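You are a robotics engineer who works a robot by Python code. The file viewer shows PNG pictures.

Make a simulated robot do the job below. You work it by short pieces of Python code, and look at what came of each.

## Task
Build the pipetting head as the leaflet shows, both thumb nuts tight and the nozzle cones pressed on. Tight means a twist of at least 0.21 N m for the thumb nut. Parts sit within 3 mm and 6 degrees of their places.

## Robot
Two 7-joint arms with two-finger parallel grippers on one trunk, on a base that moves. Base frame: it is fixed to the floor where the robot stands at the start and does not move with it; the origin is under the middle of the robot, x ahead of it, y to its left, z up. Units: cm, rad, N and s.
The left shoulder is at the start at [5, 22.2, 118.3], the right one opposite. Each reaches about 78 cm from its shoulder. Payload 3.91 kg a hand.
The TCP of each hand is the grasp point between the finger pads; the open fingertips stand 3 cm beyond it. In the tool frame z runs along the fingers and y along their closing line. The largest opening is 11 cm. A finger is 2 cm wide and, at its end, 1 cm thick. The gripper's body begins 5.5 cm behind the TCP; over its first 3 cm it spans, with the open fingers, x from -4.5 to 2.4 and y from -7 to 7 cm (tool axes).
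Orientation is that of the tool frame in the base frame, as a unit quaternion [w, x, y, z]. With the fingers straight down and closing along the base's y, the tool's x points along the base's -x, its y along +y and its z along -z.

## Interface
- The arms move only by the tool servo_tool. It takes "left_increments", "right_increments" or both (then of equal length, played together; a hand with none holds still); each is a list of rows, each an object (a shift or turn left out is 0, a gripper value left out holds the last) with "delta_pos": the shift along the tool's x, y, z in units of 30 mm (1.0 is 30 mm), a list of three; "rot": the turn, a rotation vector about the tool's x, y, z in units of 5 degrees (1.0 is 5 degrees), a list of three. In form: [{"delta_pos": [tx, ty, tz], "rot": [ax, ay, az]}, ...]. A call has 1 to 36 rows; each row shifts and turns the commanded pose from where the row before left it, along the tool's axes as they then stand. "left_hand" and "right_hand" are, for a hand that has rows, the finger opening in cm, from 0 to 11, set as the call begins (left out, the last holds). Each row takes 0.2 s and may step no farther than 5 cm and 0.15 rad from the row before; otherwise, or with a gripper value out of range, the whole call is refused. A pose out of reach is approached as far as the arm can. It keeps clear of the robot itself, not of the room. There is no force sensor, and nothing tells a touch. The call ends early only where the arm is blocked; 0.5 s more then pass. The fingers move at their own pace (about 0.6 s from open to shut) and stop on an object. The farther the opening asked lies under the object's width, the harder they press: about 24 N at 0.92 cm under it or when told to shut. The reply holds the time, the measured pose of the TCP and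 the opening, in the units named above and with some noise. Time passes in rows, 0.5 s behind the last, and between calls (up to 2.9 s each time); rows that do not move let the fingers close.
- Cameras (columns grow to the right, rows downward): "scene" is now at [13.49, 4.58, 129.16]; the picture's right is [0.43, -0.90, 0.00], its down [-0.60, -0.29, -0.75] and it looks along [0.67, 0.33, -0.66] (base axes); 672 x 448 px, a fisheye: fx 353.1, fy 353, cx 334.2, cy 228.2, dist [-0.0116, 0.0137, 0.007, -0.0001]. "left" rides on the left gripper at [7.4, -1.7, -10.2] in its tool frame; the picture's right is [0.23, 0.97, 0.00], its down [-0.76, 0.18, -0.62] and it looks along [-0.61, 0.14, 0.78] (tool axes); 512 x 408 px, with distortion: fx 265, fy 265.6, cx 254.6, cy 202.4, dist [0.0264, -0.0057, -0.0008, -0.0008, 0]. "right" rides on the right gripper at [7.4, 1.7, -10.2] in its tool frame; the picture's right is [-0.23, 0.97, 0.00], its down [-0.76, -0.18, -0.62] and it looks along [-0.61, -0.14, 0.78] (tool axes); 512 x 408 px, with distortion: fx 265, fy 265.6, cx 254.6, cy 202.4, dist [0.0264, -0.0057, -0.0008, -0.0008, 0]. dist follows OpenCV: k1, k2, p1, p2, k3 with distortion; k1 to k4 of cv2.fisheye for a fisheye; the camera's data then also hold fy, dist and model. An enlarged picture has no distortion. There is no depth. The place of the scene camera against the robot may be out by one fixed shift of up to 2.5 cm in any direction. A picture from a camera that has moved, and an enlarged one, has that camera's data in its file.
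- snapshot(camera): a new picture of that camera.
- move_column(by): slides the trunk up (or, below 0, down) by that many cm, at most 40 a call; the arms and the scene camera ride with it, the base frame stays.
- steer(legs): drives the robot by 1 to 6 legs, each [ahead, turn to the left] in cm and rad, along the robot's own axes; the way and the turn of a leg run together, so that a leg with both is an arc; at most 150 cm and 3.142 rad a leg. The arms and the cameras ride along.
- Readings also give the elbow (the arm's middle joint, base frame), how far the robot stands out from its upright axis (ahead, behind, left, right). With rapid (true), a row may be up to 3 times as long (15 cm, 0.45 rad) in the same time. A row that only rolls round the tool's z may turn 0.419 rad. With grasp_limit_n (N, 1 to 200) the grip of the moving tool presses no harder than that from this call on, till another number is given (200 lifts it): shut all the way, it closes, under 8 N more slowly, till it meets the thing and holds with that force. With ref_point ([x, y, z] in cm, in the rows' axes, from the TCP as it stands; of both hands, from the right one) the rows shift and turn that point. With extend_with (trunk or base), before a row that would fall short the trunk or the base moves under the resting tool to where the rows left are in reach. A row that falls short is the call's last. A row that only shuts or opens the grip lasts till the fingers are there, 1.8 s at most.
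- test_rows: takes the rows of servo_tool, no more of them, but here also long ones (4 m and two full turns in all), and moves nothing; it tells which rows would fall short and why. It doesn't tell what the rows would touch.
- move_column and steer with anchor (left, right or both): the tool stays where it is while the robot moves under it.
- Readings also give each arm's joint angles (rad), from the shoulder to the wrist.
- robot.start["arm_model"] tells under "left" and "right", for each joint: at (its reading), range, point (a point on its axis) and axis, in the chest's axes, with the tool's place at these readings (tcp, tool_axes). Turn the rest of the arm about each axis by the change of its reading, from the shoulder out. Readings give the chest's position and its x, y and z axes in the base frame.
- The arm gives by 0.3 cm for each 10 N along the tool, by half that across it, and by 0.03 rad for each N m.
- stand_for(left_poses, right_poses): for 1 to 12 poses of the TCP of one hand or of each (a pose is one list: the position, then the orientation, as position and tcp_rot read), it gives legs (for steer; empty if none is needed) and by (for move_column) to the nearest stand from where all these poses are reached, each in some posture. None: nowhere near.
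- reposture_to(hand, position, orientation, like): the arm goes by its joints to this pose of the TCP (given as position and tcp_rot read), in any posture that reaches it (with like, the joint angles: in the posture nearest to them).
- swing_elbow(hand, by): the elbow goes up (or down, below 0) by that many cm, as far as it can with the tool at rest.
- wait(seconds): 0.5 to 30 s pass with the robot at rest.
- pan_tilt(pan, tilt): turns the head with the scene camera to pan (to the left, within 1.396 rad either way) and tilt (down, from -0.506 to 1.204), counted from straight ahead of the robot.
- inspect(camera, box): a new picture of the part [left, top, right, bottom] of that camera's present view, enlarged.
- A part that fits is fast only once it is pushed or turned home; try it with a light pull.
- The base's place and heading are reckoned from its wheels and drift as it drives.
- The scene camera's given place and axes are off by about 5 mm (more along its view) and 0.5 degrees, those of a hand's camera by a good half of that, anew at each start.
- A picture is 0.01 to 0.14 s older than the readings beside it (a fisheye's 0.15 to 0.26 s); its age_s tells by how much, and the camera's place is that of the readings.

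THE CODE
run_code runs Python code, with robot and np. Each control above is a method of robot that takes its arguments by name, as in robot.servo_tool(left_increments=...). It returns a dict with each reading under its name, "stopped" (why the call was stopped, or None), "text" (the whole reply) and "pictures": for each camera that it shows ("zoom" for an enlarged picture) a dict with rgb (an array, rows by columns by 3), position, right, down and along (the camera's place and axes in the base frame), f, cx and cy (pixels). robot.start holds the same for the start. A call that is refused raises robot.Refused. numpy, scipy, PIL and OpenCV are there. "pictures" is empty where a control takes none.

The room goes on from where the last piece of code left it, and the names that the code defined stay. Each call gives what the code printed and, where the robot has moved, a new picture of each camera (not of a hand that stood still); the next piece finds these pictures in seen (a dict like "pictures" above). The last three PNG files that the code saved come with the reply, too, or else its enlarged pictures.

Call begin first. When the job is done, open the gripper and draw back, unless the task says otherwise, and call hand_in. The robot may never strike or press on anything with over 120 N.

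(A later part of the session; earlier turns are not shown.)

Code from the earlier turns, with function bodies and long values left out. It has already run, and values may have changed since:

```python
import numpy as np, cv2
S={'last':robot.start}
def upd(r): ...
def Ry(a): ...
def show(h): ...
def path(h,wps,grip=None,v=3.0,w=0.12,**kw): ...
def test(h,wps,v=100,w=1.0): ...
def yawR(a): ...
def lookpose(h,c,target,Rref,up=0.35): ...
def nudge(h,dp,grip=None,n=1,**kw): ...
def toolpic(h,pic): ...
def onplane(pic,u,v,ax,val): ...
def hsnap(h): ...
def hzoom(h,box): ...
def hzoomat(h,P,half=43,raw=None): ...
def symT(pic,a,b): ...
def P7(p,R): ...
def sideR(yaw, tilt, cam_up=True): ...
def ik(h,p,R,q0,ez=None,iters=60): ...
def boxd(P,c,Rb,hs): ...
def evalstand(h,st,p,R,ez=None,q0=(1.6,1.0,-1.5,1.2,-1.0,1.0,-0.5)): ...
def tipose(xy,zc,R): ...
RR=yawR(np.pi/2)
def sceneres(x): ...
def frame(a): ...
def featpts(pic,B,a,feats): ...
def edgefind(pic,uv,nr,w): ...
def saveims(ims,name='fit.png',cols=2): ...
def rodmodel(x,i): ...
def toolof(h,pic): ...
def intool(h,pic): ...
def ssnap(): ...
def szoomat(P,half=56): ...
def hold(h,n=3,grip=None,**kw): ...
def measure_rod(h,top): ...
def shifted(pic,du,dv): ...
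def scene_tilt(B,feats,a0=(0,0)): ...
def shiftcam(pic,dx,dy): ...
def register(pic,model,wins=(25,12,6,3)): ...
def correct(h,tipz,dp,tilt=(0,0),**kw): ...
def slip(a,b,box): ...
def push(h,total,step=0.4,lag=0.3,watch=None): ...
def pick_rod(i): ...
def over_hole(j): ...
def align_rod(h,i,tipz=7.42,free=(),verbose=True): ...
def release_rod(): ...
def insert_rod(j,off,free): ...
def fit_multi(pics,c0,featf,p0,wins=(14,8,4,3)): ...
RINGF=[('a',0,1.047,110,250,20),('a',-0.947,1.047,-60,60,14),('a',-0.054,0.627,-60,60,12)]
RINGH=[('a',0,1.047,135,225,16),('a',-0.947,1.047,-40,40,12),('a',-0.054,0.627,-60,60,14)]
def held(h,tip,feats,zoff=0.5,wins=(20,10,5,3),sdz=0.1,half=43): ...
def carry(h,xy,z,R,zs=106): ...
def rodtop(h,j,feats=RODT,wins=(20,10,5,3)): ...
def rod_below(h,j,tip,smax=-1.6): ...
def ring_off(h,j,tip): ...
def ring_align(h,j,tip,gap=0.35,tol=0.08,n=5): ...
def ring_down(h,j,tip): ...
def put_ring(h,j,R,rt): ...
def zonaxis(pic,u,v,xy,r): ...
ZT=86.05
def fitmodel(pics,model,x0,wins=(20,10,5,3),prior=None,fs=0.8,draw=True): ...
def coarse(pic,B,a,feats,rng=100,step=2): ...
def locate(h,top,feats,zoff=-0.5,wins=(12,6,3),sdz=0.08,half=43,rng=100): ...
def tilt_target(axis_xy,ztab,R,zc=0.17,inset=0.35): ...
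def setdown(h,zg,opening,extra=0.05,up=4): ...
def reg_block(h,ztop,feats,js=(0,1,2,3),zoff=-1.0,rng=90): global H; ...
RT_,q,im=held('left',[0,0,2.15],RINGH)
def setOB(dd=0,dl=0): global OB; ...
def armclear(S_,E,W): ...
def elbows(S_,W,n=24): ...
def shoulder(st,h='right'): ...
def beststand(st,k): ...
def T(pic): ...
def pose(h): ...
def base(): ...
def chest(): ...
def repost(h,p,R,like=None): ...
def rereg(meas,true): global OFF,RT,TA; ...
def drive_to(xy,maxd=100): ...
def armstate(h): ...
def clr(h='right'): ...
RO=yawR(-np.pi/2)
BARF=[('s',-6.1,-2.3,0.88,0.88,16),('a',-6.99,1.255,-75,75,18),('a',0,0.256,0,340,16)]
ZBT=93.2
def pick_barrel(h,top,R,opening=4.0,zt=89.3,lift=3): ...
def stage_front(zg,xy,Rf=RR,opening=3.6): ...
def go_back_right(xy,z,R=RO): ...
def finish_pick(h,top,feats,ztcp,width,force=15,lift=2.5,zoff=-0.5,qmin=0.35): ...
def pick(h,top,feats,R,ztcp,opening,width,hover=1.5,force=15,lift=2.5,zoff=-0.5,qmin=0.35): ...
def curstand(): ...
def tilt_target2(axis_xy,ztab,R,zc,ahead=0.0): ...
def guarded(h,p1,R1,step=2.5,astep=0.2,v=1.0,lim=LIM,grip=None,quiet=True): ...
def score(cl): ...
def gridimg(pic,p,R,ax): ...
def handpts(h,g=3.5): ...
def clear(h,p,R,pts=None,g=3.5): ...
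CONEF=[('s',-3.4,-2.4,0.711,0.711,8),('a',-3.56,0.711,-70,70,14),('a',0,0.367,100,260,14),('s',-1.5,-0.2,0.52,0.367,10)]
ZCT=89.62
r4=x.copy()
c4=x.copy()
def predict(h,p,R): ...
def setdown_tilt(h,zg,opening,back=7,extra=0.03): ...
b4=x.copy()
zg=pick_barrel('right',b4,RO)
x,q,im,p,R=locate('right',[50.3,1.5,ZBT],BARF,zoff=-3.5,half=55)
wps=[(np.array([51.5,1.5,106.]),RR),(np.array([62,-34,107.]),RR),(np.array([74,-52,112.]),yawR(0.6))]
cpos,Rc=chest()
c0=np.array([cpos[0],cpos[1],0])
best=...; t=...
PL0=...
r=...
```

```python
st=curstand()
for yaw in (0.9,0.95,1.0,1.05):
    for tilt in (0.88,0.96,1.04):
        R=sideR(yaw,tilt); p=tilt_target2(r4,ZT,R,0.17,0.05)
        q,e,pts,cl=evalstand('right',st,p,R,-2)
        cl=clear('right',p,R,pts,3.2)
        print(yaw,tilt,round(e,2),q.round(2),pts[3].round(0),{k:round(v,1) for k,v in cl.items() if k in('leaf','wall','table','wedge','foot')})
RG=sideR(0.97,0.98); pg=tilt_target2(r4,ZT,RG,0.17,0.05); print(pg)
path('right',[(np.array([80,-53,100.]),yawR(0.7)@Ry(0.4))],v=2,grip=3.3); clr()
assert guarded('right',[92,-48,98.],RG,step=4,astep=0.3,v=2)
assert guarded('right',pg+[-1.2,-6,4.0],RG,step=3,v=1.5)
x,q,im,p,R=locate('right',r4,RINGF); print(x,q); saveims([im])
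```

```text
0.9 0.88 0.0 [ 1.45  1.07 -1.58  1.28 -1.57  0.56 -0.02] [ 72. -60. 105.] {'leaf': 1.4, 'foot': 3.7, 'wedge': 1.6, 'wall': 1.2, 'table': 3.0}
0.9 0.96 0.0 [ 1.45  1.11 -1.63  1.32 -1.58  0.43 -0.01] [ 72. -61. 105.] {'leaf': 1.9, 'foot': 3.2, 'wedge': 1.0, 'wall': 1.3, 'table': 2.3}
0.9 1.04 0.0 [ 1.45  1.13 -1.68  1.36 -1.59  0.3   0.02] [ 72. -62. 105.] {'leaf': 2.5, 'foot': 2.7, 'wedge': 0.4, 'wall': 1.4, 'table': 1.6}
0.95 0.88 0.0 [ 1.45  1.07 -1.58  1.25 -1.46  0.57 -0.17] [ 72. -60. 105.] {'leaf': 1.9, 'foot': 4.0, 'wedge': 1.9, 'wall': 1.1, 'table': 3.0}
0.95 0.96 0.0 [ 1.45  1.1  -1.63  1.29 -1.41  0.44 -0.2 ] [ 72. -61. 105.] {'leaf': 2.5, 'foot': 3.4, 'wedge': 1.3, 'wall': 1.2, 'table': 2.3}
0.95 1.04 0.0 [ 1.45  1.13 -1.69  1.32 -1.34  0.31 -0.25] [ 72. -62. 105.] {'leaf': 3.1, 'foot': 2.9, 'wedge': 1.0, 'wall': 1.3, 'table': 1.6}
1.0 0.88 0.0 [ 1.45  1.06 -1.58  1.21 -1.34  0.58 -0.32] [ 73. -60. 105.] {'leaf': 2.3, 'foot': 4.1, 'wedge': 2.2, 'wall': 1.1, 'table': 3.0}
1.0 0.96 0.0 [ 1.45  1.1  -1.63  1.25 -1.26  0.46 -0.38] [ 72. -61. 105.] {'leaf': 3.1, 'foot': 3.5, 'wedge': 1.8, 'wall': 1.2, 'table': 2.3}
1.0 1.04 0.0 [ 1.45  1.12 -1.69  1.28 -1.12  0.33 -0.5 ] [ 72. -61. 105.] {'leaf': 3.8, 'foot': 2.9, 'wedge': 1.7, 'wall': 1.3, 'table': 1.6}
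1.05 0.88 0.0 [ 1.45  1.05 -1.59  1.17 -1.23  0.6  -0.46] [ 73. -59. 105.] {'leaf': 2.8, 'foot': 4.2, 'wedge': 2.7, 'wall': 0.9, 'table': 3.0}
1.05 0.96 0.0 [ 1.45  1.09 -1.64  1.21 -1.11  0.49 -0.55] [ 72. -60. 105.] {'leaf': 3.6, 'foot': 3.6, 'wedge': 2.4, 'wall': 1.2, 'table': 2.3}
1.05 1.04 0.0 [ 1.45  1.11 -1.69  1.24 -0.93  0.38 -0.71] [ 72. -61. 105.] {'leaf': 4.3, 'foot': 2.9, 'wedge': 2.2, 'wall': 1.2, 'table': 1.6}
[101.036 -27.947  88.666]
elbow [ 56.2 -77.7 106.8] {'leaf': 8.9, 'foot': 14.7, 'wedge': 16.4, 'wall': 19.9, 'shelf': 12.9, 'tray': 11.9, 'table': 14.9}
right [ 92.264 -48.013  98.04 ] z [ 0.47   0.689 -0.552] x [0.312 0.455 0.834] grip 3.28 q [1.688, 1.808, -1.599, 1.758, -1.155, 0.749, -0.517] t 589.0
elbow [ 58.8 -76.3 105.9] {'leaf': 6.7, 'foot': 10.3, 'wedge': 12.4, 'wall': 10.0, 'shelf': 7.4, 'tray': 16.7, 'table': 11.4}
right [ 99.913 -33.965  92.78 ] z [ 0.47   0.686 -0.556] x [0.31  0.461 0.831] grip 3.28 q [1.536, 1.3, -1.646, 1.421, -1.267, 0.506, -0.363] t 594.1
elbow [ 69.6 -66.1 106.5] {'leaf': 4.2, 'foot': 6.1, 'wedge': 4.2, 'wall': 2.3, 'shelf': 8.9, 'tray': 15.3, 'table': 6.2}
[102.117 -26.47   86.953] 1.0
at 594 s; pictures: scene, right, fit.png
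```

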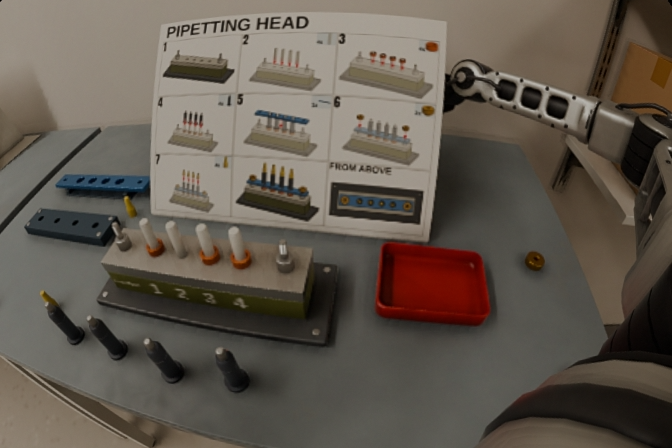

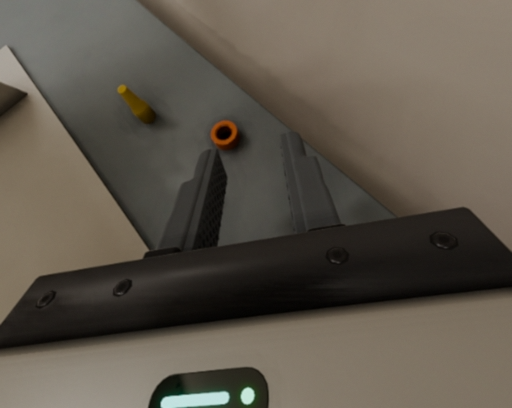

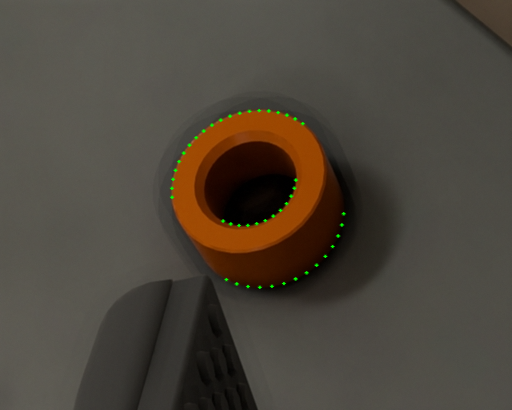

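```python
r4=x.copy(); RG=sideR(1.02,0.96); pg=tilt_target2(r4,r4[2]-1.0,RG,0.15,0.05)
assert guarded('right',pg+[-0.15,-0.3,1.7],RG,step=2.5,v=1.0)
x,q,im,p,R=locate('right',r4,RINGF,rng=40); pg=tilt_target2(x,x[2]-1.0,R,0.15,0.05); print(x,q,pg-p)
assert q>0.7 and np.linalg.norm((pg-p)[:2])<0.7
nudge('right',pg-p+[0,0,1.3],n=2); nudge('right',[0,0,-0.7],n=2)
x,q,im2,p,R=locate('right',x,RINGF,rng=30); pg=tilt_target2(x,x[2]-1.0,R,0.15,0.05); print(x,q,pg-p); saveims([im,im2])
assert q>0.6 and np.linalg.norm((pg-p)[:2])<0.45
nudge('right',pg-p,n=2); clr()
hold('right',5,grip=0,grasp_limit_n=15); show('right'); zg=pose('right')[0][2]
nudge('right',[-0.2,-0.3,1.3],n=3); show('right')
saveims([im,im2,hzoom('right',[207,110,293,179])['rgb']])
```

```text
right [101.068 -28.26   90.28 ] z [ 0.431  0.699 -0.571] x [0.304 0.483 0.821] grip 3.28 q [1.487, 1.11, -1.651, 1.253, -1.204, 0.483, -0.424] t 596.9
elbow [ 72.1 -61.  105.9] {'leaf': 3.0, 'foot': 4.7, 'wedge': 2.5, 'wall': 1.2, 'shelf': 11.4, 'tray': 14.0, 'table': 3.8}
[101.859 -26.489  86.95 ] 1.0 [-0.025  0.158 -1.755]
[101.91  -26.551  87.008] 1.0 [-0.132  0.12  -0.783]
elbow [ 72.2 -60.7 105.1] {'leaf': 3.4, 'foot': 3.3, 'wedge': 1.9, 'wall': 1.3, 'shelf': 11.6, 'tray': 13.1, 'table': 2.0}
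right [100.97  -28.104  88.43 ] z [ 0.426  0.701 -0.573] x [0.303 0.486 0.82 ] grip 2.02 q [1.435, 1.096, -1.635, 1.234, -1.173, 0.452, -0.471] t 600.9
right [100.724 -28.32   89.75 ] z [ 0.426  0.701 -0.573] x [0.303 0.486 0.82 ] grip 2.02 q [1.468, 1.115, -1.642, 1.262, -1.203, 0.475, -0.435] t 601.9
at 602 s; pictures: scene, right, fit.png
```

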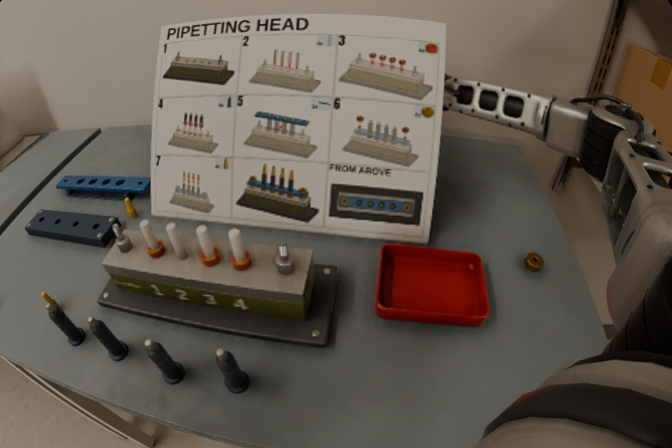

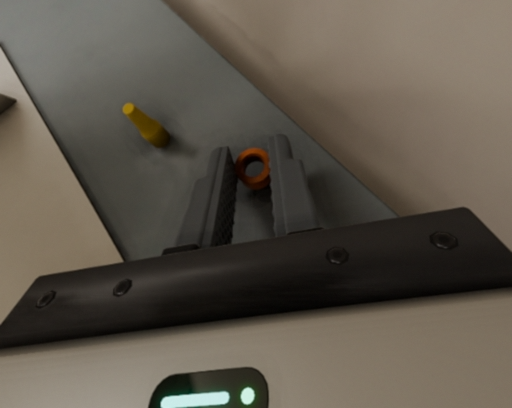

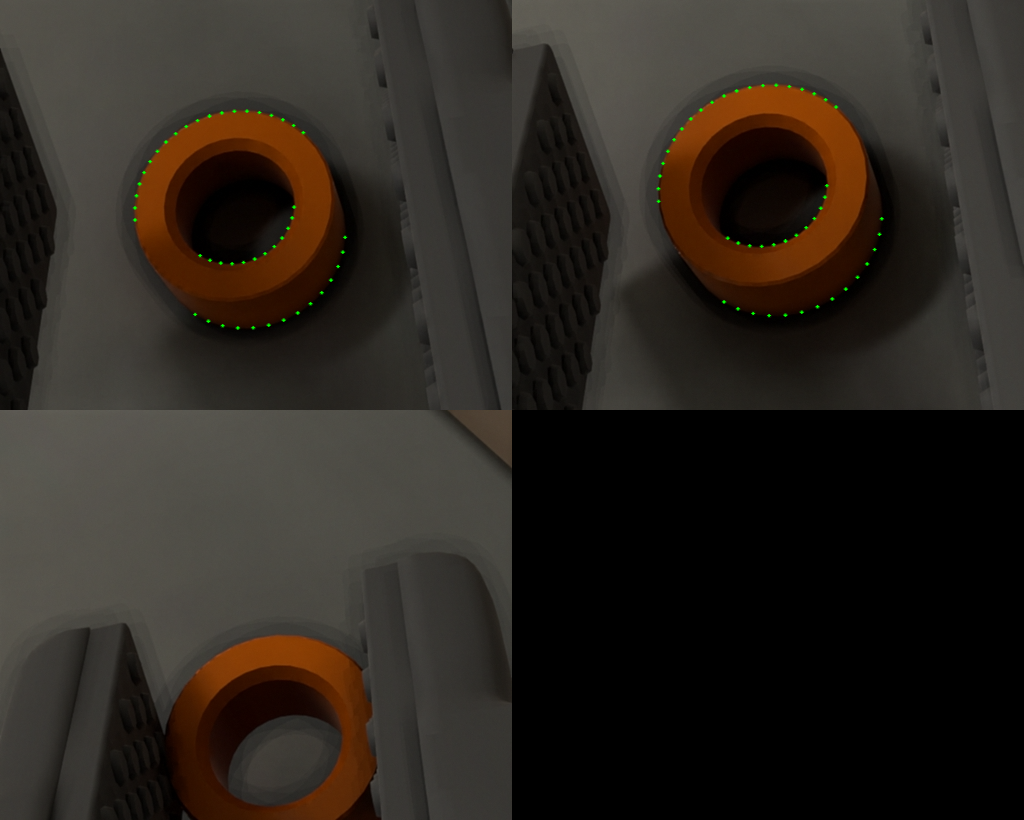

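```python
assert guarded('right',[99.3,-35,91.5],RG,step=2.5,v=1.2)
assert guarded('right',[95,-46,92],RG,step=4,v=1.5)
assert guarded('right',[85,-51.5,90.3],RG,step=4,v=1.5)
p=setdown_tilt('right',zg,3.6,back=4); clr()
x,q,im,p,R=locate('right',[p[0]+0.95,p[1]+1.5,87.0],RINGF); print(x,q); r4=x.copy(); saveims([im])
st=curstand()
for yaw in (1.4,1.5,1.57):
    for tilt in (0.96,1.04,1.1):
        R=sideR(yaw,tilt); p=tilt_target2(c4,ZT,R,0.3,-0.1)
        for ez in (-2,-5,-8):
            q,e,pts,cl=evalstand('right',st,p,R,ez)
            cl=clear('right',p,R,pts,2.8)
            print(yaw,tilt,round(e,2),q.round(2),pts[3].round(0),{k:round(v,1) for k,v in cl.items() if k in('leaf','wall','table','wedge','foot','tray')})
```

```text
right [ 99.287 -35.132  91.43 ] z [ 0.43   0.696 -0.576] x [0.3   0.491 0.818] grip 2.02 q [1.47, 1.323, -1.6, 1.414, -1.168, 0.534, -0.504] t 604.3
elbow [ 69.2 -66.6 106.3] {'leaf': 5.6, 'foot': 4.9, 'wedge': 5.0, 'wall': 3.3, 'shelf': 8.9, 'tray': 15.5, 'table': 5.0}
right [ 95.227 -45.974  91.87 ] z [ 0.428  0.698 -0.575] x [0.304 0.488 0.818] grip 2.02 q [1.401, 1.655, -1.562, 1.585, -0.927, 0.588, -0.791] t 607.9
elbow [ 62.6 -73.8 107.4] {'leaf': 8.7, 'foot': 4.5, 'wedge': 11.4, 'wall': 7.3, 'shelf': 6.9, 'tray': 16.1, 'table': 5.5}
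right [ 84.898 -51.232  90.38 ] z [ 0.429  0.698 -0.574] x [0.303 0.488 0.819] grip 2.02 q [1.374, 2.026, -1.644, 1.96, -0.848, 0.508, -0.915] t 611.0
elbow [ 52.9 -78.6 108.8] {'leaf': 9.8, 'foot': 7.7, 'wedge': 15.4, 'wall': 17.7, 'shelf': 7.5, 'tray': 8.6, 'table': 4.0}
right [ 84.986 -51.385  88.65 ] z [ 0.429  0.7   -0.571] x [0.301 0.486 0.821] grip 2.02 q [1.407, 2.012, -1.73, 1.943, -0.81, 0.469, -0.991] t 612.6
elbow [ 49.6 -79.6 108.6] {'leaf': 10.8, 'foot': 10.4, 'wedge': 18.0, 'wall': 18.9, 'shelf': 5.7, 'tray': 10.3, 'table': 4.9}
[ 85.864 -49.794  86.99 ] 0.9782608695652174
1.4 0.96 0.0 [ 1.48  0.9  -1.66  0.98 -0.71  0.73 -1.08] [ 74. -55. 104.] {'leaf': 0.9, 'foot': 3.1, 'wedge': 1.5, 'wall': 2.4, 'tray': 11.7, 'table': 2.4}
1.4 0.96 0.0 [ 1.3   0.89 -1.3   0.98 -1.01  0.82 -0.96] [ 73. -55. 101.] {'leaf': 1.2, 'foot': 3.1, 'wedge': 1.5, 'wall': 2.4, 'tray': 9.3, 'table': 2.4}
1.4 0.96 0.0 [ 1.13  0.83 -0.94  0.98 -1.28  0.94 -0.9 ] [ 73. -54.  98.] {'leaf': 1.4, 'foot': 3.1, 'wedge': 1.5, 'wall': 2.4, 'tray': 6.4, 'table': 2.4}
1.4 1.04 0.0 [ 1.49  0.92 -1.73  1.   -0.5   0.67 -1.24] [ 74. -56. 104.] {'leaf': 1.7, 'foot': 3.0, 'wedge': 1.3, 'wall': 2.5, 'tray': 11.7, 'table': 1.7}
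1.4 1.04 0.0 [ 1.29  0.92 -1.36  1.   -0.83  0.75 -1.09] [ 73. -56. 101.] {'leaf': 2.1, 'foot': 3.0, 'wedge': 1.3, 'wall': 2.5, 'tray': 9.5, 'table': 1.7}
1.4 1.04 0.0 [ 1.12  0.87 -1.    1.   -1.12  0.85 -0.99] [ 73. -55.  98.] {'leaf': 2.2, 'foot': 3.0, 'wedge': 1.3, 'wall': 2.5, 'tray': 7.0, 'table': 1.7}
1.4 1.1 0.0 [ 1.49  0.93 -1.79  1.01 -0.33  0.64 -1.38] [ 73. -56. 104.] {'leaf': 2.3, 'foot': 2.5, 'wedge': 1.1, 'wall': 2.6, 'tray': 11.6, 'table': 1.1}
1.4 1.1 0.0 [ 1.29  0.93 -1.41  1.01 -0.68  0.7  -1.21] [ 73. -56. 101.] {'leaf': 2.7, 'foot': 2.5, 'wedge': 1.1, 'wall': 2.6, 'tray': 9.5, 'table': 1.1}
1.4 1.1 0.0 [ 1.11  0.89 -1.05  1.01 -0.98  0.79 -1.08] [ 72. -56.  98.] {'leaf': 2.9, 'foot': 2.5, 'wedge': 1.1, 'wall': 2.6, 'tray': 7.2, 'table': 1.1}
1.5 0.96 0.0 [ 1.49  0.84 -1.69  0.84 -0.58  0.87 -1.25] [ 74. -53. 104.] {'leaf': 0.9, 'foot': 3.2, 'wedge': 2.2, 'wall': 1.9, 'tray': 11.1, 'table': 2.4}
1.5 0.96 0.0 [ 1.31  0.83 -1.28  0.84 -0.93  0.96 -1.13] [ 74. -53. 101.] {'leaf': 1.2, 'foot': 3.2, 'wedge': 2.2, 'wall': 1.9, 'tray': 8.5, 'table': 2.4}
1.5 0.96 0.0 [ 1.15  0.77 -0.88  0.84 -1.26  1.07 -1.06] [ 73. -52.  98.] {'leaf': 0.9, 'foot': 3.2, 'wedge': 2.2, 'wall': 1.9, 'tray': 5.4, 'table': 2.4}
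1.5 1.04 0.0 [ 1.49  0.85 -1.77  0.85 -0.38  0.83 -1.38] [ 74. -54. 104.] {'leaf': 1.7, 'foot': 3.0, 'wedge': 2.0, 'wall': 1.9, 'tray': 11.3, 'table': 1.7}
1.5 1.04 0.0 [ 1.31  0.85 -1.36  0.85 -0.75  0.9  -1.25] [ 73. -54. 101.] {'leaf': 2.1, 'foot': 3.0, 'wedge': 2.0, 'wall': 1.9, 'tray': 8.8, 'table': 1.7}
1.5 1.04 0.0 [ 1.14  0.8  -0.95  0.85 -1.08  1.   -1.15] [ 73. -53.  98.] {'leaf': 1.9, 'foot': 3.0, 'wedge': 2.0, 'wall': 1.9, 'tray': 5.8, 'table': 1.7}
1.5 1.1 0.0 [ 1.5   0.86 -1.83  0.85 -0.22  0.82 -1.5 ] [ 74. -54. 104.] {'leaf': 2.2, 'foot': 2.5, 'wedge': 1.9, 'wall': 1.9, 'tray': 11.4, 'table': 1.1}
1.5 1.1 0.0 [ 1.31  0.87 -1.42  0.85 -0.6   0.87 -1.35] [ 73. -54. 101.] {'leaf': 2.6, 'foot': 2.5, 'wedge': 1.9, 'wall': 1.9, 'tray': 9.0, 'table': 1.1}
1.5 1.1 0.0 [ 1.14  0.82 -1.01  0.85 -0.94  0.95 -1.23] [ 73. -54.  98.] {'leaf': 2.6, 'foot': 2.5, 'wedge': 1.9, 'wall': 1.9, 'tray': 6.2, 'table': 1.1}
1.57 0.96 0.0 [ 1.5   0.78 -1.72  0.71 -0.5   0.98 -1.36] [ 74. -51. 104.] {'leaf': 0.2, 'foot': 3.3, 'wedge': 2.7, 'wall': 1.5, 'tray': 10.7, 'table': 2.4}
1.57 0.96 0.0 [ 1.32  0.77 -1.25  0.71 -0.91  1.07 -1.24] [ 74. -52. 101.] {'leaf': 0.4, 'foot': 3.3, 'wedge': 2.7, 'wall': 1.5, 'tray': 7.9, 'table': 2.4}
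1.57 0.96 0.0 [ 1.17  0.7  -0.78  0.71 -1.31  1.19 -1.17] [ 73. -50.  98.] {'leaf': -0.0, 'foot': 3.3, 'wedge': 2.7, 'wall': 1.5, 'tray': 4.6, 'table': 2.4}
1.57 1.04 0.0 [ 1.5   0.79 -1.82  0.71 -0.3   0.96 -1.48] [ 74. -52. 104.] {'leaf': 0.9, 'foot': 3.0, 'wedge': 2.5, 'wall': 1.5, 'tray': 10.8, 'table': 1.7}
1.57 1.04 0.0 [ 1.32  0.79 -1.35  0.71 -0.71  1.02 -1.34] [ 74. -52. 101.] {'leaf': 1.3, 'foot': 3.0, 'wedge': 2.5, 'wall': 1.5, 'tray': 8.1, 'table': 1.7}
1.57 1.04 0.0 [ 1.16  0.74 -0.88  0.71 -1.12  1.13 -1.25] [ 73. -51.  98.] {'leaf': 1.0, 'foot': 3.0, 'wedge': 2.5, 'wall': 1.5, 'tray': 5.0, 'table': 1.7}
1.57 1.1 0.0 [ 1.51  0.79 -1.9   0.71 -0.13  0.95 -1.58] [ 74. -52. 104.] {'leaf': 1.3, 'foot': 2.5, 'wedge': 2.4, 'wall': 1.5, 'tray': 10.8, 'table': 1.1}
1.57 1.1 0.0 [ 1.33  0.81 -1.42  0.71 -0.56  0.99 -1.43] [ 74. -53. 101.] {'leaf': 1.9, 'foot': 2.5, 'wedge': 2.4, 'wall': 1.5, 'tray': 8.2, 'table': 1.1}
1.57 1.1 0.0 [ 1.16  0.76 -0.95  0.71 -0.97  1.09 -1.32] [ 73. -52.  98.] {'leaf': 1.7, 'foot': 2.5, 'wedge': 2.4, 'wall': 1.5, 'tray': 5.2, 'table': 1.1}
at 617 s; pictures: scene, right, fit.png
```

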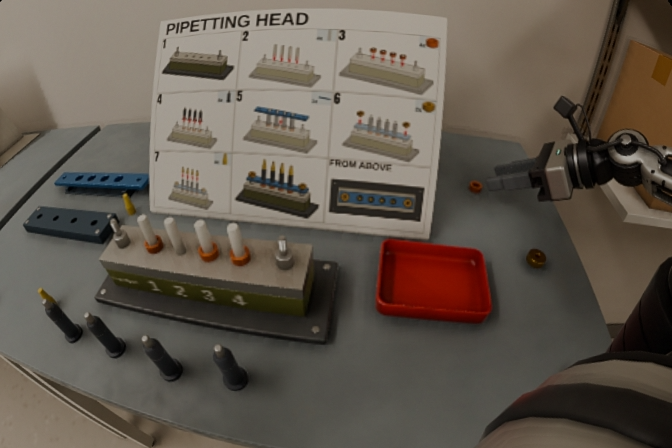

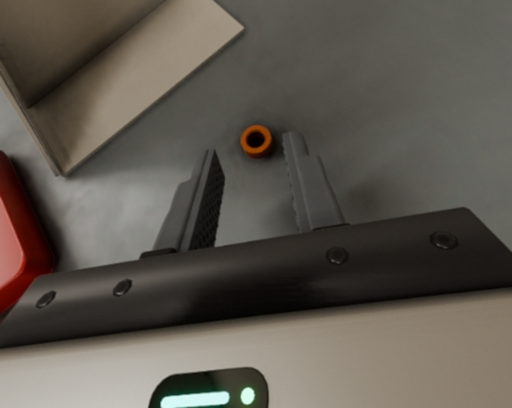

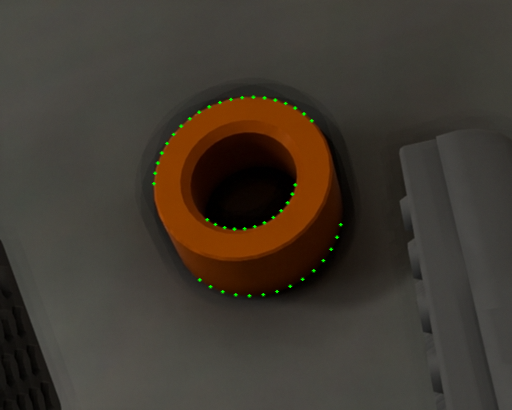

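```python
RK=sideR(1.47,1.08); pk=tilt_target2(c4,ZT,RK,0.35,-0.05); print(pk)
nudge('right',[0,0,3],n=2,grip=3.0)
assert guarded('right',[94,-47,93.5],sideR(1.2,1.02),step=4,v=1.5)
assert guarded('right',[96.8,-40,91.5],RK,step=3,v=1.5)
assert guarded('right',pk+[-0.7,-7,1.3],RK,step=2.5,v=1.2,quiet=False)
x,q,im,p,R=locate('right',c4,CONEF,zoff=-1.8); print(x,q); saveims([im,szoomat([84,-43,101],70)['rgb']])
```

```text
[ 98.355 -21.719  88.649]
right [ 94.114 -46.821  93.37 ] z [ 0.308  0.797 -0.52 ] x [0.19  0.485 0.854] grip 2.97 q [1.421, 1.663, -1.543, 1.491, -0.648, 0.782, -1.14] t 621.7
elbow [ 62.4 -74.  106.6] {'leaf': 9.1, 'foot': 5.9, 'wedge': 11.5, 'wall': 7.6, 'shelf': 5.6, 'tray': 16.5, 'table': 6.5}
right [ 96.796 -40.084  91.72 ] z [ 0.087  0.876 -0.474] x [0.046 0.471 0.881] grip 2.97 q [1.377, 1.349, -1.543, 1.127, -0.45, 1.009, -1.45] t 624.2
elbow [ 68.5 -67.3 105.3] {'leaf': 9.8, 'foot': 3.8, 'wedge': 6.8, 'wall': 3.6, 'shelf': 7.6, 'tray': 15.2, 'table': 4.5}
elbow [ 69.2 -66.3 105.1] {'leaf': 9.3, 'foot': 3.5, 'wedge': 5.4, 'wall': 3.6, 'shelf': 8.6, 'tray': 14.8, 'table': 4.1}
elbow [ 70.1 -65.1 105.3] {'leaf': 8.9, 'foot': 3.5, 'wedge': 4.6, 'wall': 3.3, 'shelf': 9.3, 'tray': 14.6, 'table': 3.8}
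elbow [ 70.7 -63.8 105.1] {'leaf': 8.8, 'foot': 3.2, 'wedge': 4.0, 'wall': 3.3, 'shelf': 9.9, 'tray': 14.2, 'table': 3.4}
elbow [ 71.5 -62.  104.7] {'leaf': 8.5, 'foot': 3.4, 'wedge': 3.4, 'wall': 2.8, 'shelf': 10.8, 'tray': 13.6, 'table': 2.9}
elbow [ 72.  -60.9 104.5] {'leaf': 6.9, 'foot': 3.1, 'wedge': 2.1, 'wall': 2.9, 'shelf': 11.6, 'tray': 13.3, 'table': 2.6}
right [ 97.551 -28.785  89.88 ] z [ 0.094  0.878 -0.469] x [0.048 0.467 0.883] grip 2.97 q [1.414, 1.103, -1.614, 1.075, -0.464, 0.819, -1.374] t 628.5
elbow [ 72.  -60.9 104.5] {'leaf': 6.9, 'foot': 3.1, 'wedge': 2.1, 'wall': 2.9, 'shelf': 11.6, 'tray': 13.3, 'table': 2.6}
[ 98.476 -19.682  89.711] 0.890625
at 629 s; pictures: scene, right, fit.png
```

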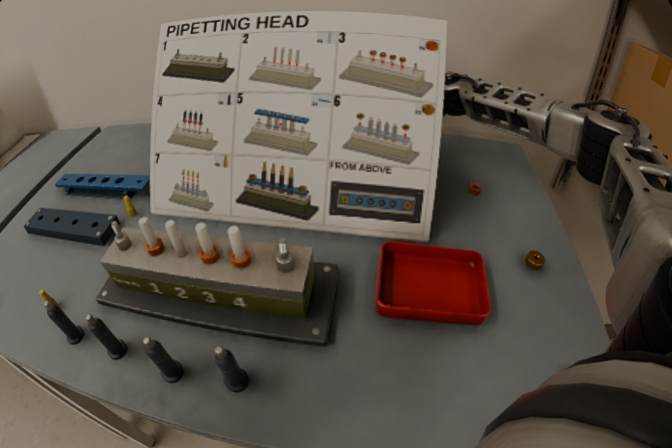

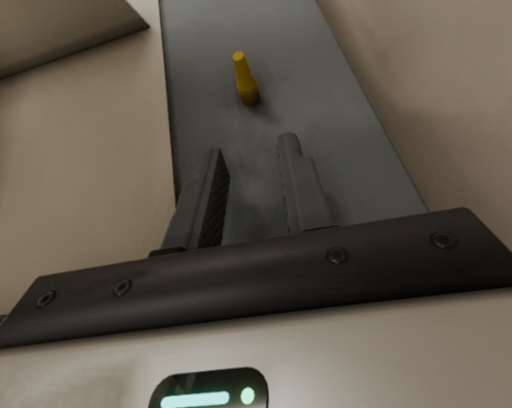

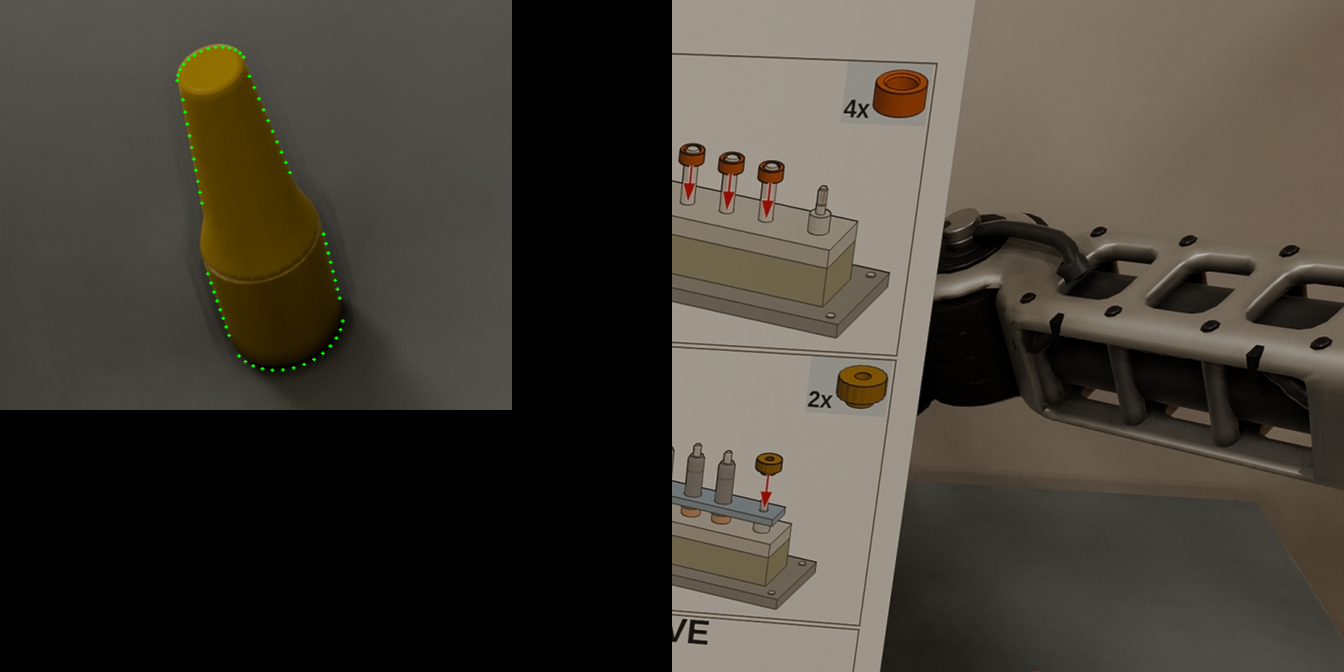

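```python
c4=x.copy()
r=upd(robot.swing_elbow(hand='right',by=-2.5)); print(r['stopped']); clr(); show('right')
pk=tilt_target2(c4,c4[2]-3.65,RK,0.33,-0.05)
assert guarded('right',pk+[-0.25,-2.5,0.6],RK,step=2,v=1.0,quiet=False)
x,q,im,p,R=locate('right',c4,CONEF,zoff=-1.8,rng=40); pk=tilt_target2(x,x[2]-3.65,R,0.33,-0.05); print(x,q,pk-p)
saveims([im,szoomat([84,-43,101],70)['rgb']])
print(predict('right',pose('right')[0]+pk-p,RK))
```

```text
None
elbow [ 71.7 -61.  102.6] {'leaf': 7.1, 'foot': 3.0, 'wedge': 2.1, 'wall': 3.0, 'shelf': 11.6, 'tray': 12.4, 'table': 2.5}
right [ 97.48  -28.878  89.83 ] z [ 0.091  0.878 -0.469] x [0.05  0.466 0.883] grip 2.97 q [1.246, 1.096, -1.337, 1.075, -0.651, 0.86, -1.286] t 629.4
elbow [ 72.1 -59.8 102.4] {'leaf': 6.2, 'foot': 3.1, 'wedge': 1.4, 'wall': 2.7, 'shelf': 12.4, 'tray': 11.9, 'table': 2.4}
elbow [ 72.4 -58.6 102.2] {'leaf': 5.2, 'foot': 3.0, 'wedge': 1.4, 'wall': 2.6, 'shelf': 13.4, 'tray': 11.2, 'table': 2.2}
elbow [ 72.8 -57.2 102. ] {'leaf': 4.2, 'foot': 2.9, 'wedge': 1.5, 'wall': 2.5, 'shelf': 14.5, 'tray': 10.5, 'table': 1.9}
right [ 97.971 -24.222  89.15 ] z [ 0.085  0.878 -0.472] x [0.046 0.47  0.882] grip 2.97 q [1.272, 0.962, -1.349, 0.969, -0.688, 0.843, -1.265] t 631.9
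elbow [ 72.8 -57.2 102. ] {'leaf': 4.2, 'foot': 2.9, 'wedge': 1.5, 'wall': 2.5, 'shelf': 14.5, 'tray': 10.5, 'table': 1.9}
[ 98.5   -19.653  89.703] 0.78125 [ 0.307  2.361 -0.509]
(array([ 1.304,  0.886, -1.415,  0.897, -0.64 ,  0.819, -1.292]), np.float64(7.95757708406388e-06), {'leaf': 2.5604607209046777, 'foot': 2.7166249480921207, 'wedge': 1.6418911000662808, 'wall': 2.175219529524796, 'shelf': 16.498308640927057, 'tray': 9.621886175063697, 'table': 1.3559120628858636})
at 632 s; pictures: scene, right, fit.png
```

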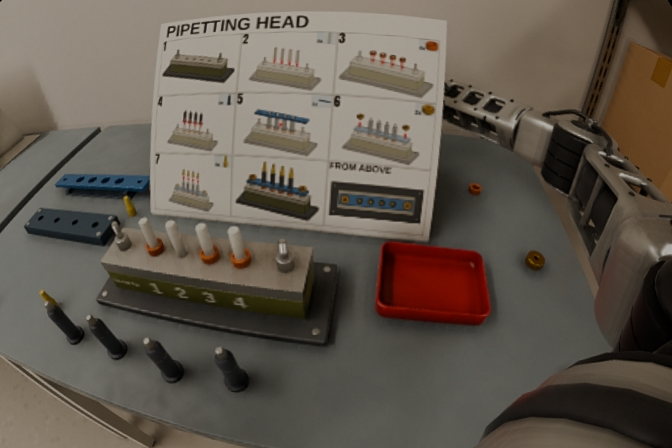

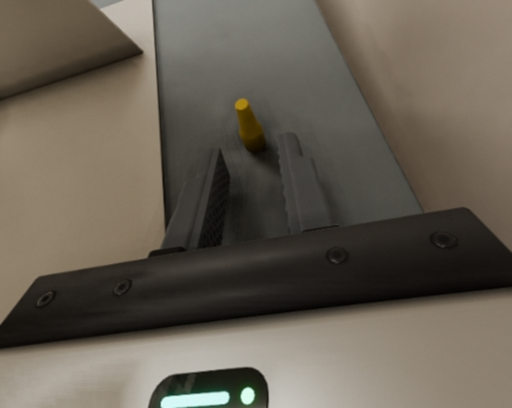

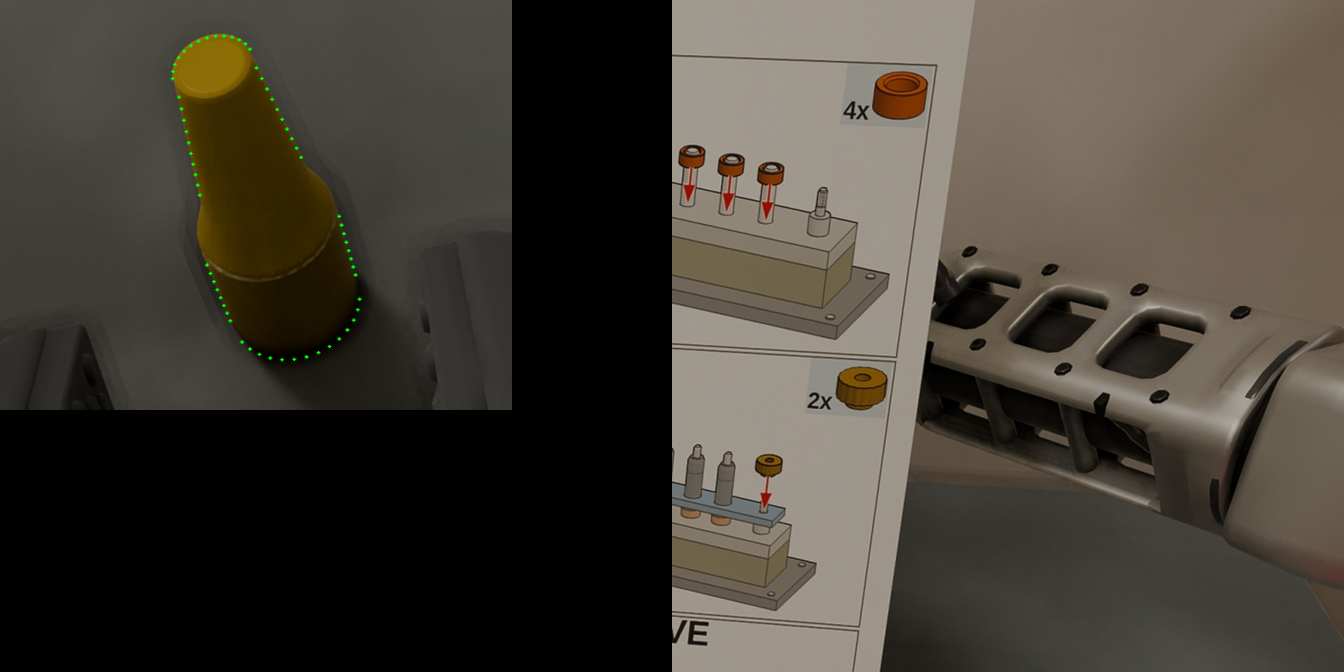

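```python
d_=pk-p; nudge('right',d_*0.7,n=4); clr()
x,q,im,p,R=locate('right',c4,CONEF,zoff=-1.8,rng=30); pk=tilt_target2(x,x[2]-3.65,R,0.33,0.05); print(x,q,pk-p)
assert q>0.4 and np.linalg.norm(pk-p)<1.3
nudge('right',pk-p,n=3); clr()
x,q,im2,p,R=locate('right',c4,CONEF,zoff=-1.8,rng=30); print(x,q,R.T@(x-[0,0,2.8]-p))
saveims([im,im2])
```

```text
elbow [ 73.1 -55.7 101.7] {'leaf': 3.1, 'foot': 2.9, 'wedge': 1.6, 'wall': 2.3, 'shelf': 15.8, 'tray': 9.7, 'table': 1.7}
[ 98.505 -19.412  89.552] 0.875 [ 0.144  1.033 -0.402]
elbow [ 73.2 -54.5 101.5] {'leaf': 2.3, 'foot': 2.5, 'wedge': 1.7, 'wall': 2.0, 'shelf': 16.9, 'tray': 9.0, 'table': 1.2}
[ 98.516 -19.624  89.664] 0.578125 [-0.473 -0.01   2.281]
at 634 s; pictures: scene, right, fit.png
```

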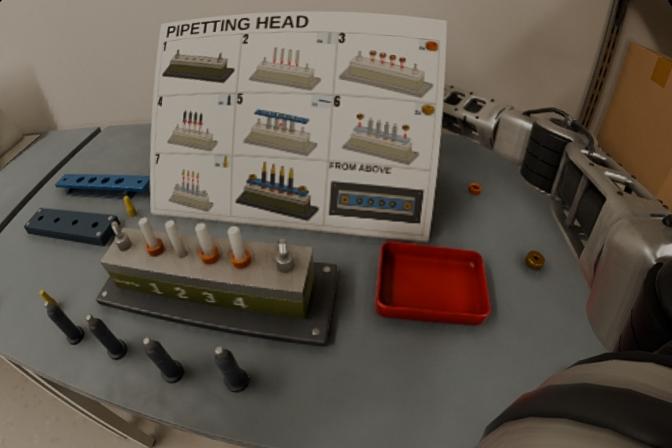

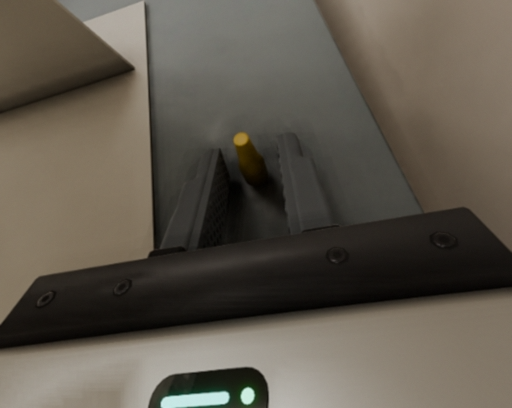

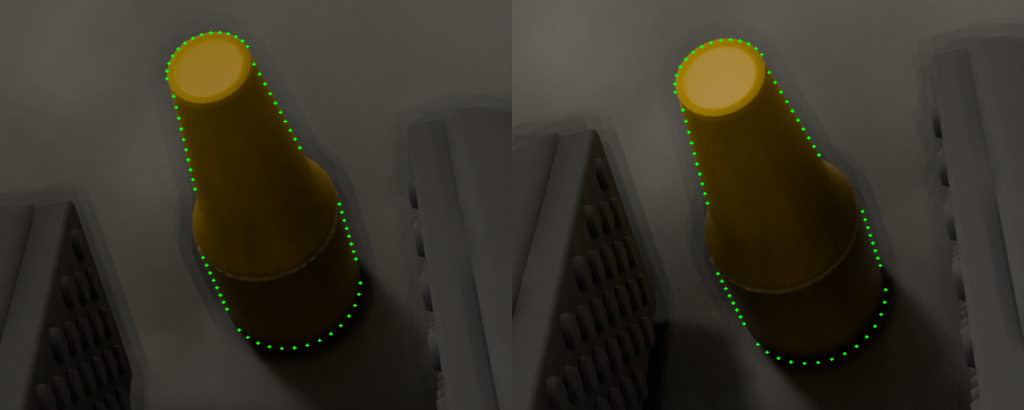

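```python
hold('right',5,grip=0,grasp_limit_n=12); show('right'); zg=pose('right')[0][2]
assert abs(S['last']['right_grip_width']-1.35)<0.2
nudge('right',[0,-0.5,0.8],n=3); im=hzoom('right',[200,120,300,200])['rgb']
assert guarded('right',[97.7,-30,90.3],RK,step=2.5,v=1.2)
assert guarded('right',[96.5,-42,91.5],RK,step=3,v=1.5)
RK2=sideR(0.75,1.08)
assert guarded('right',[92,-53,92.5],sideR(1.1,1.08),step=4,v=1.5)
assert guarded('right',[78.6,-57.4,91.5],RK2,step=4,v=1.5)
saveims([im,hzoom('right',[200,120,300,200])['rgb']])
```

```text
right [ 98.399 -21.548  88.46 ] z [ 0.087  0.877 -0.472] x [0.044 0.47  0.882] grip 1.38 q [1.276, 0.869, -1.349, 0.881, -0.7, 0.836, -1.272] t 636.0
right [ 97.707 -29.996  90.35 ] z [ 0.088  0.876 -0.473] x [0.044 0.471 0.881] grip 1.38 q [1.237, 1.11, -1.304, 1.058, -0.661, 0.904, -1.293] t 640.4
elbow [ 71.5 -61.4 102.6] {'leaf': 7.9, 'foot': 3.8, 'wedge': 3.1, 'wall': 2.8, 'shelf': 11.3, 'tray': 12.6, 'table': 3.1}
right [ 96.573 -42.204  91.59 ] z [ 0.093  0.877 -0.472] x [0.048 0.47  0.882] grip 1.38 q [1.129, 1.381, -1.236, 1.126, -0.527, 1.063, -1.435] t 644.6
elbow [ 67.8 -68.4 104.4] {'leaf': 10.4, 'foot': 4.1, 'wedge': 8.8, 'wall': 3.9, 'shelf': 6.6, 'tray': 15.2, 'table': 4.3}
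right [ 91.678 -53.037  92.54 ] z [ 0.403  0.786 -0.469] x [0.215 0.417 0.883] grip 1.38 q [1.065, 1.864, -1.403, 1.585, -0.246, 0.672, -1.473] t 647.7
elbow [ 58.  -76.5 110.3] {'leaf': 13.3, 'foot': 10.5, 'wedge': 17.5, 'wall': 10.7, 'shelf': 2.7, 'tray': 15.6, 'table': 5.2}
right [ 78.533 -57.383  91.43 ] z [ 0.645  0.602 -0.471] x [0.345 0.32  0.882] grip 1.38 q [1.211, 2.391, -1.723, 2.224, -0.155, 0.225, -1.562] t 651.9
elbow [ 42.9 -79.3 113.6] {'leaf': 13.6, 'foot': 14.1, 'wedge': 22.1, 'wall': 24.3, 'shelf': 9.1, 'tray': 10.3, 'table': 4.1}
at 652 s; pictures: scene, right, fit.png
```

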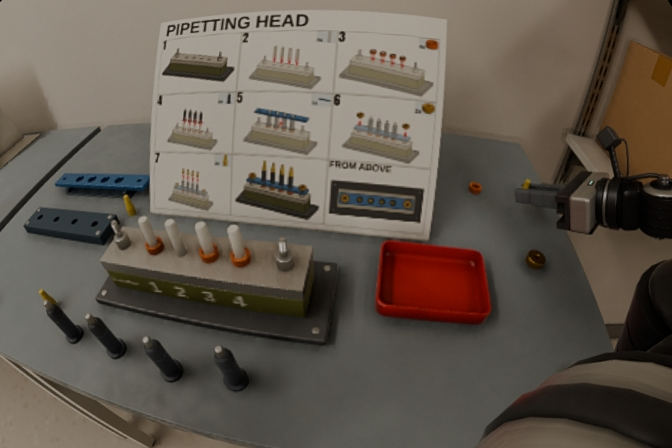

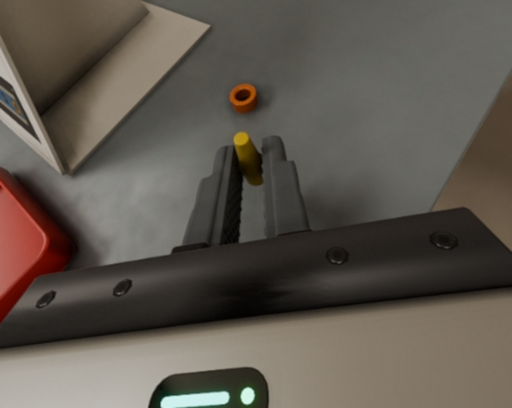

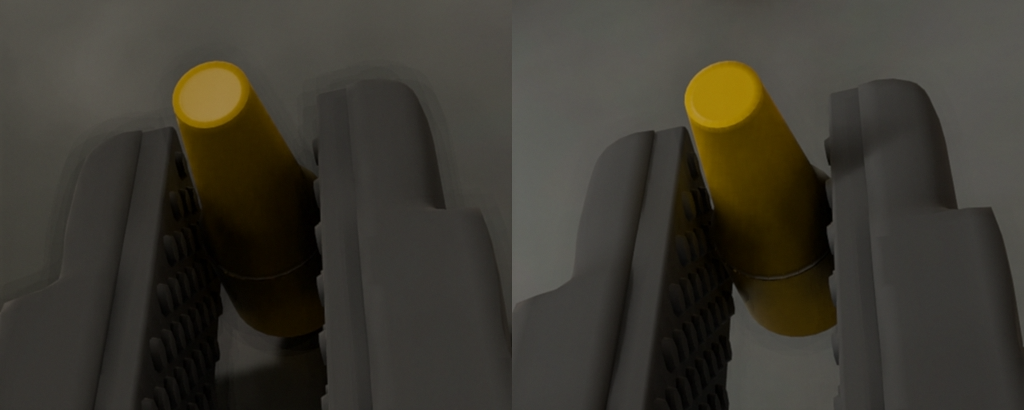

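```python
r=upd(robot.swing_elbow(hand='right',by=-7)); show('right'); clr()
nudge('right',[0,0,-1.8],n=4); show('right')
p=setdown_tilt('right',zg,3.0,back=4.5,extra=0.05); clr()
x,q,im,p,R=locate('right',[p[0]+1.4,p[1]+1.3,ZCT],CONEF,zoff=-1.8); print(x,q); C4=x.copy(); saveims([im])
```

```text
right [ 78.574 -57.386  91.39 ] z [ 0.645  0.602 -0.471] x [0.345 0.32  0.882] grip 1.38 q [1.529, 2.438, -1.801, 2.224, -0.977, 0.372, -0.824] t 653.4
elbow [ 40.6 -79.8 107.1] {'leaf': 13.6, 'foot': 14.1, 'wedge': 22.1, 'wall': 24.2, 'shelf': 9.1, 'tray': 10.3, 'table': 4.1}
right [ 78.562 -57.592  89.44 ] z [ 0.644  0.603 -0.471] x [0.345 0.321 0.882] grip 1.38 q [1.567, 2.433, -1.88, 2.206, -0.981, 0.351, -0.876] t 654.5
right [ 78.507 -57.532  88.49 ] z [ 0.646  0.604 -0.467] x [0.341 0.319 0.884] grip 1.38 q [1.593, 2.426, -1.929, 2.194, -0.984, 0.339, -0.908] t 656.3
elbow [ 36.9 -79.1 108.7] {'leaf': 15.7, 'foot': 16.3, 'wedge': 25.1, 'wall': 26.4, 'shelf': 8.9, 'tray': 10.8, 'table': 4.0}
[ 79.985 -56.083  89.574] 0.984375
at 660 s; pictures: scene, right, fit.png
```

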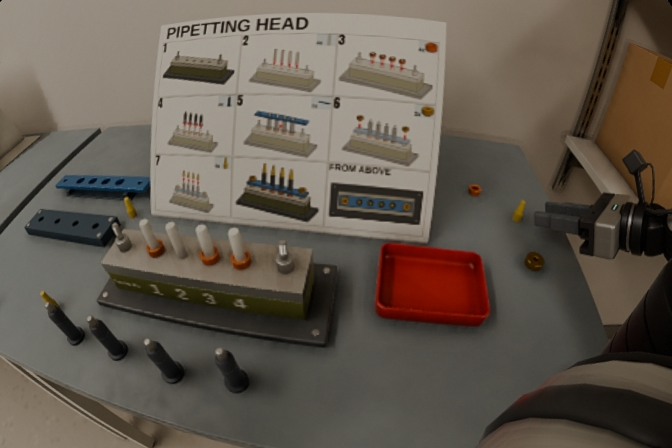

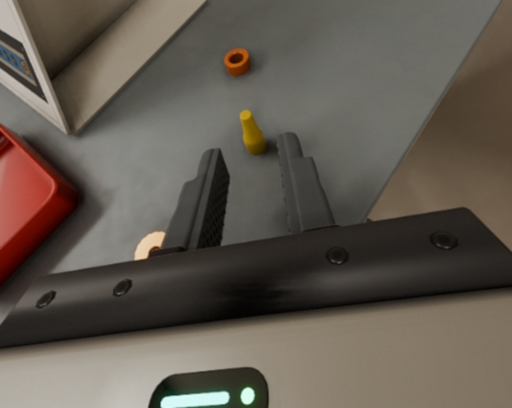

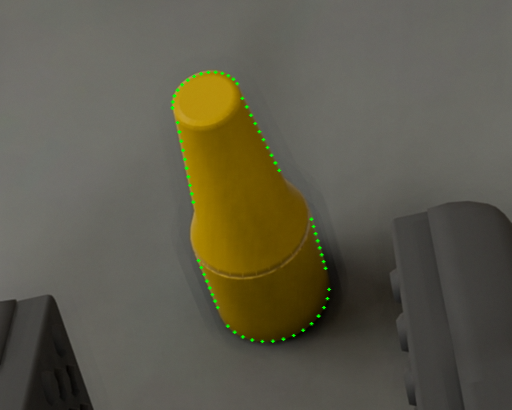

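```python
wps=[(np.array([76,-59.5,98.]),RK2),(np.array([78,-56,101.]),yawR(0.4)@Ry(0.3))]
t=test('right',wps,v=3,w=0.2); print(t); assert 'every' in t
path('right',wps,v=1.5); show('right'); clr()
r=upd(robot.move_column(by=11.3)); print(r['stopped'],chest()[0]); show('right'); clr()
wps=[(np.array([80,-56,107.]),yawR(-0.5)),(np.array([84,-53,101.]),RO)]
t=test('right',wps,v=3,w=0.2); print(t); assert 'every' in t
path('right',wps,v=2); show('right'); clr()
zg=pick('right',[r4[0],r4[1],87.0],RINGF,RO,89.14,3.8,2.0)
RT_,q,im=held('right',[0,0,2.15],RINGH); print(RT_,q); saveims([im],'held.png')
```

```text
right hand would fall short: row 2, 3, 4, 5, 6, 7 (row 2: joint 2 at its end (1 is at the shoulder); short by 0.9 cm and 0.0 rad; another posture of the arm reaches the last pose; with extend_with the robot looks for a place from which the rows are in reach)
Traceback (most recent call last):
  File "code105", line 2, in <module>
    t=test('right',wps,v=3,w=0.2); print(t); assert 'every' in t
                                                    ^^^^^^^^^^^^
AssertionError
at 660 s; pictures: scene
```

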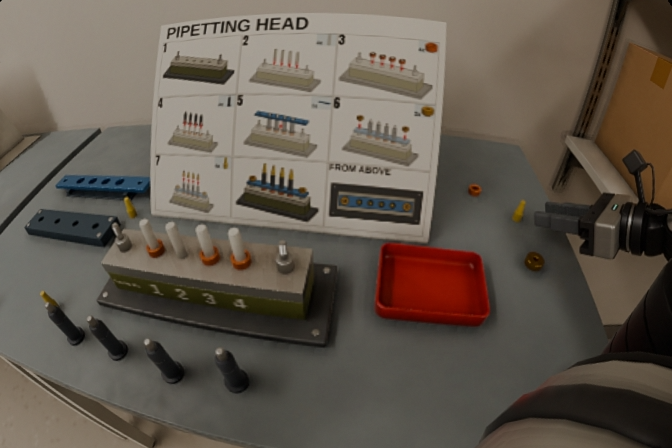

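```python
r=upd(robot.move_column(by=11.3)); print(r['stopped'],chest()[0]); show('right'); clr()
wps=[(np.array([81,-55,101.5]),sideR(0.7,0.9)),(np.array([81,-55,102.]),yawR(0.3)@Ry(0.2)),(np.array([82,-55,102.]),yawR(-0.5)),(np.array([84,-53,101.]),RO)]
t=test('right',wps,v=3,w=0.2); print(t); assert 'every' in t
path('right',wps,v=2); show('right'); clr()
zg=pick('right',[r4[0],r4[1],87.0],RINGF,RO,89.14,3.8,2.0)
RT_,q,im=held('right',[0,0,2.15],RINGH); print(RT_,q); saveims([im],'held.png')
```

```text
None [ 26.294 -36.099 117.78 ]
right [ 75.774 -60.177 102.6  ] z [ 0.645  0.602 -0.47 ] x [0.344 0.32  0.883] grip 2.96 q [1.449, 2.56, -1.808, 2.225, -0.637, 0.417, -1.197] t 662.1
elbow [ 36.9 -79.1 120.2] {'leaf': 16.4, 'foot': 21.5, 'wedge': 24.3, 'wall': 26.5, 'shelf': 9.0, 'tray': 16.0, 'table': 15.3}
every row is in reach
right [ 83.964 -53.214 100.95 ] z [-0.002 -0.007 -1.   ] x [ 0.001 -1.     0.007] grip 2.96 q [-0.241, 2.337, -0.417, 1.78, -0.78, 0.892, 2.089] t 668.0
elbow [ 63.1 -63.3 137.1] {'leaf': 7.7, 'foot': 16.5, 'wedge': 16.2, 'wall': 16.1, 'shelf': 12.4, 'tray': 15.0, 'table': 20.4}
part [ 85.843 -49.57   87.028] 1.0 tool [ 85.815 -49.523  95.614]
part [ 85.951 -49.622  86.984] 1.0 tool [ 85.967 -49.387  91.243]
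part [ 85.865 -49.562  87.102] 1.0 tool [ 85.902 -49.633  89.863]
right [ 85.841 -49.756  89.17 ] z [-0.004  0.002 -1.   ] x [-0.002 -1.    -0.002] grip 1.93 q [-0.761, 2.258, -0.141, 1.639, -0.838, 0.661, 2.183] t 674.9
[-0.031 -0.016  2.161] 0.7857142857142857
at 676 s; pictures: scene, right, left, fit.png, held.png
```

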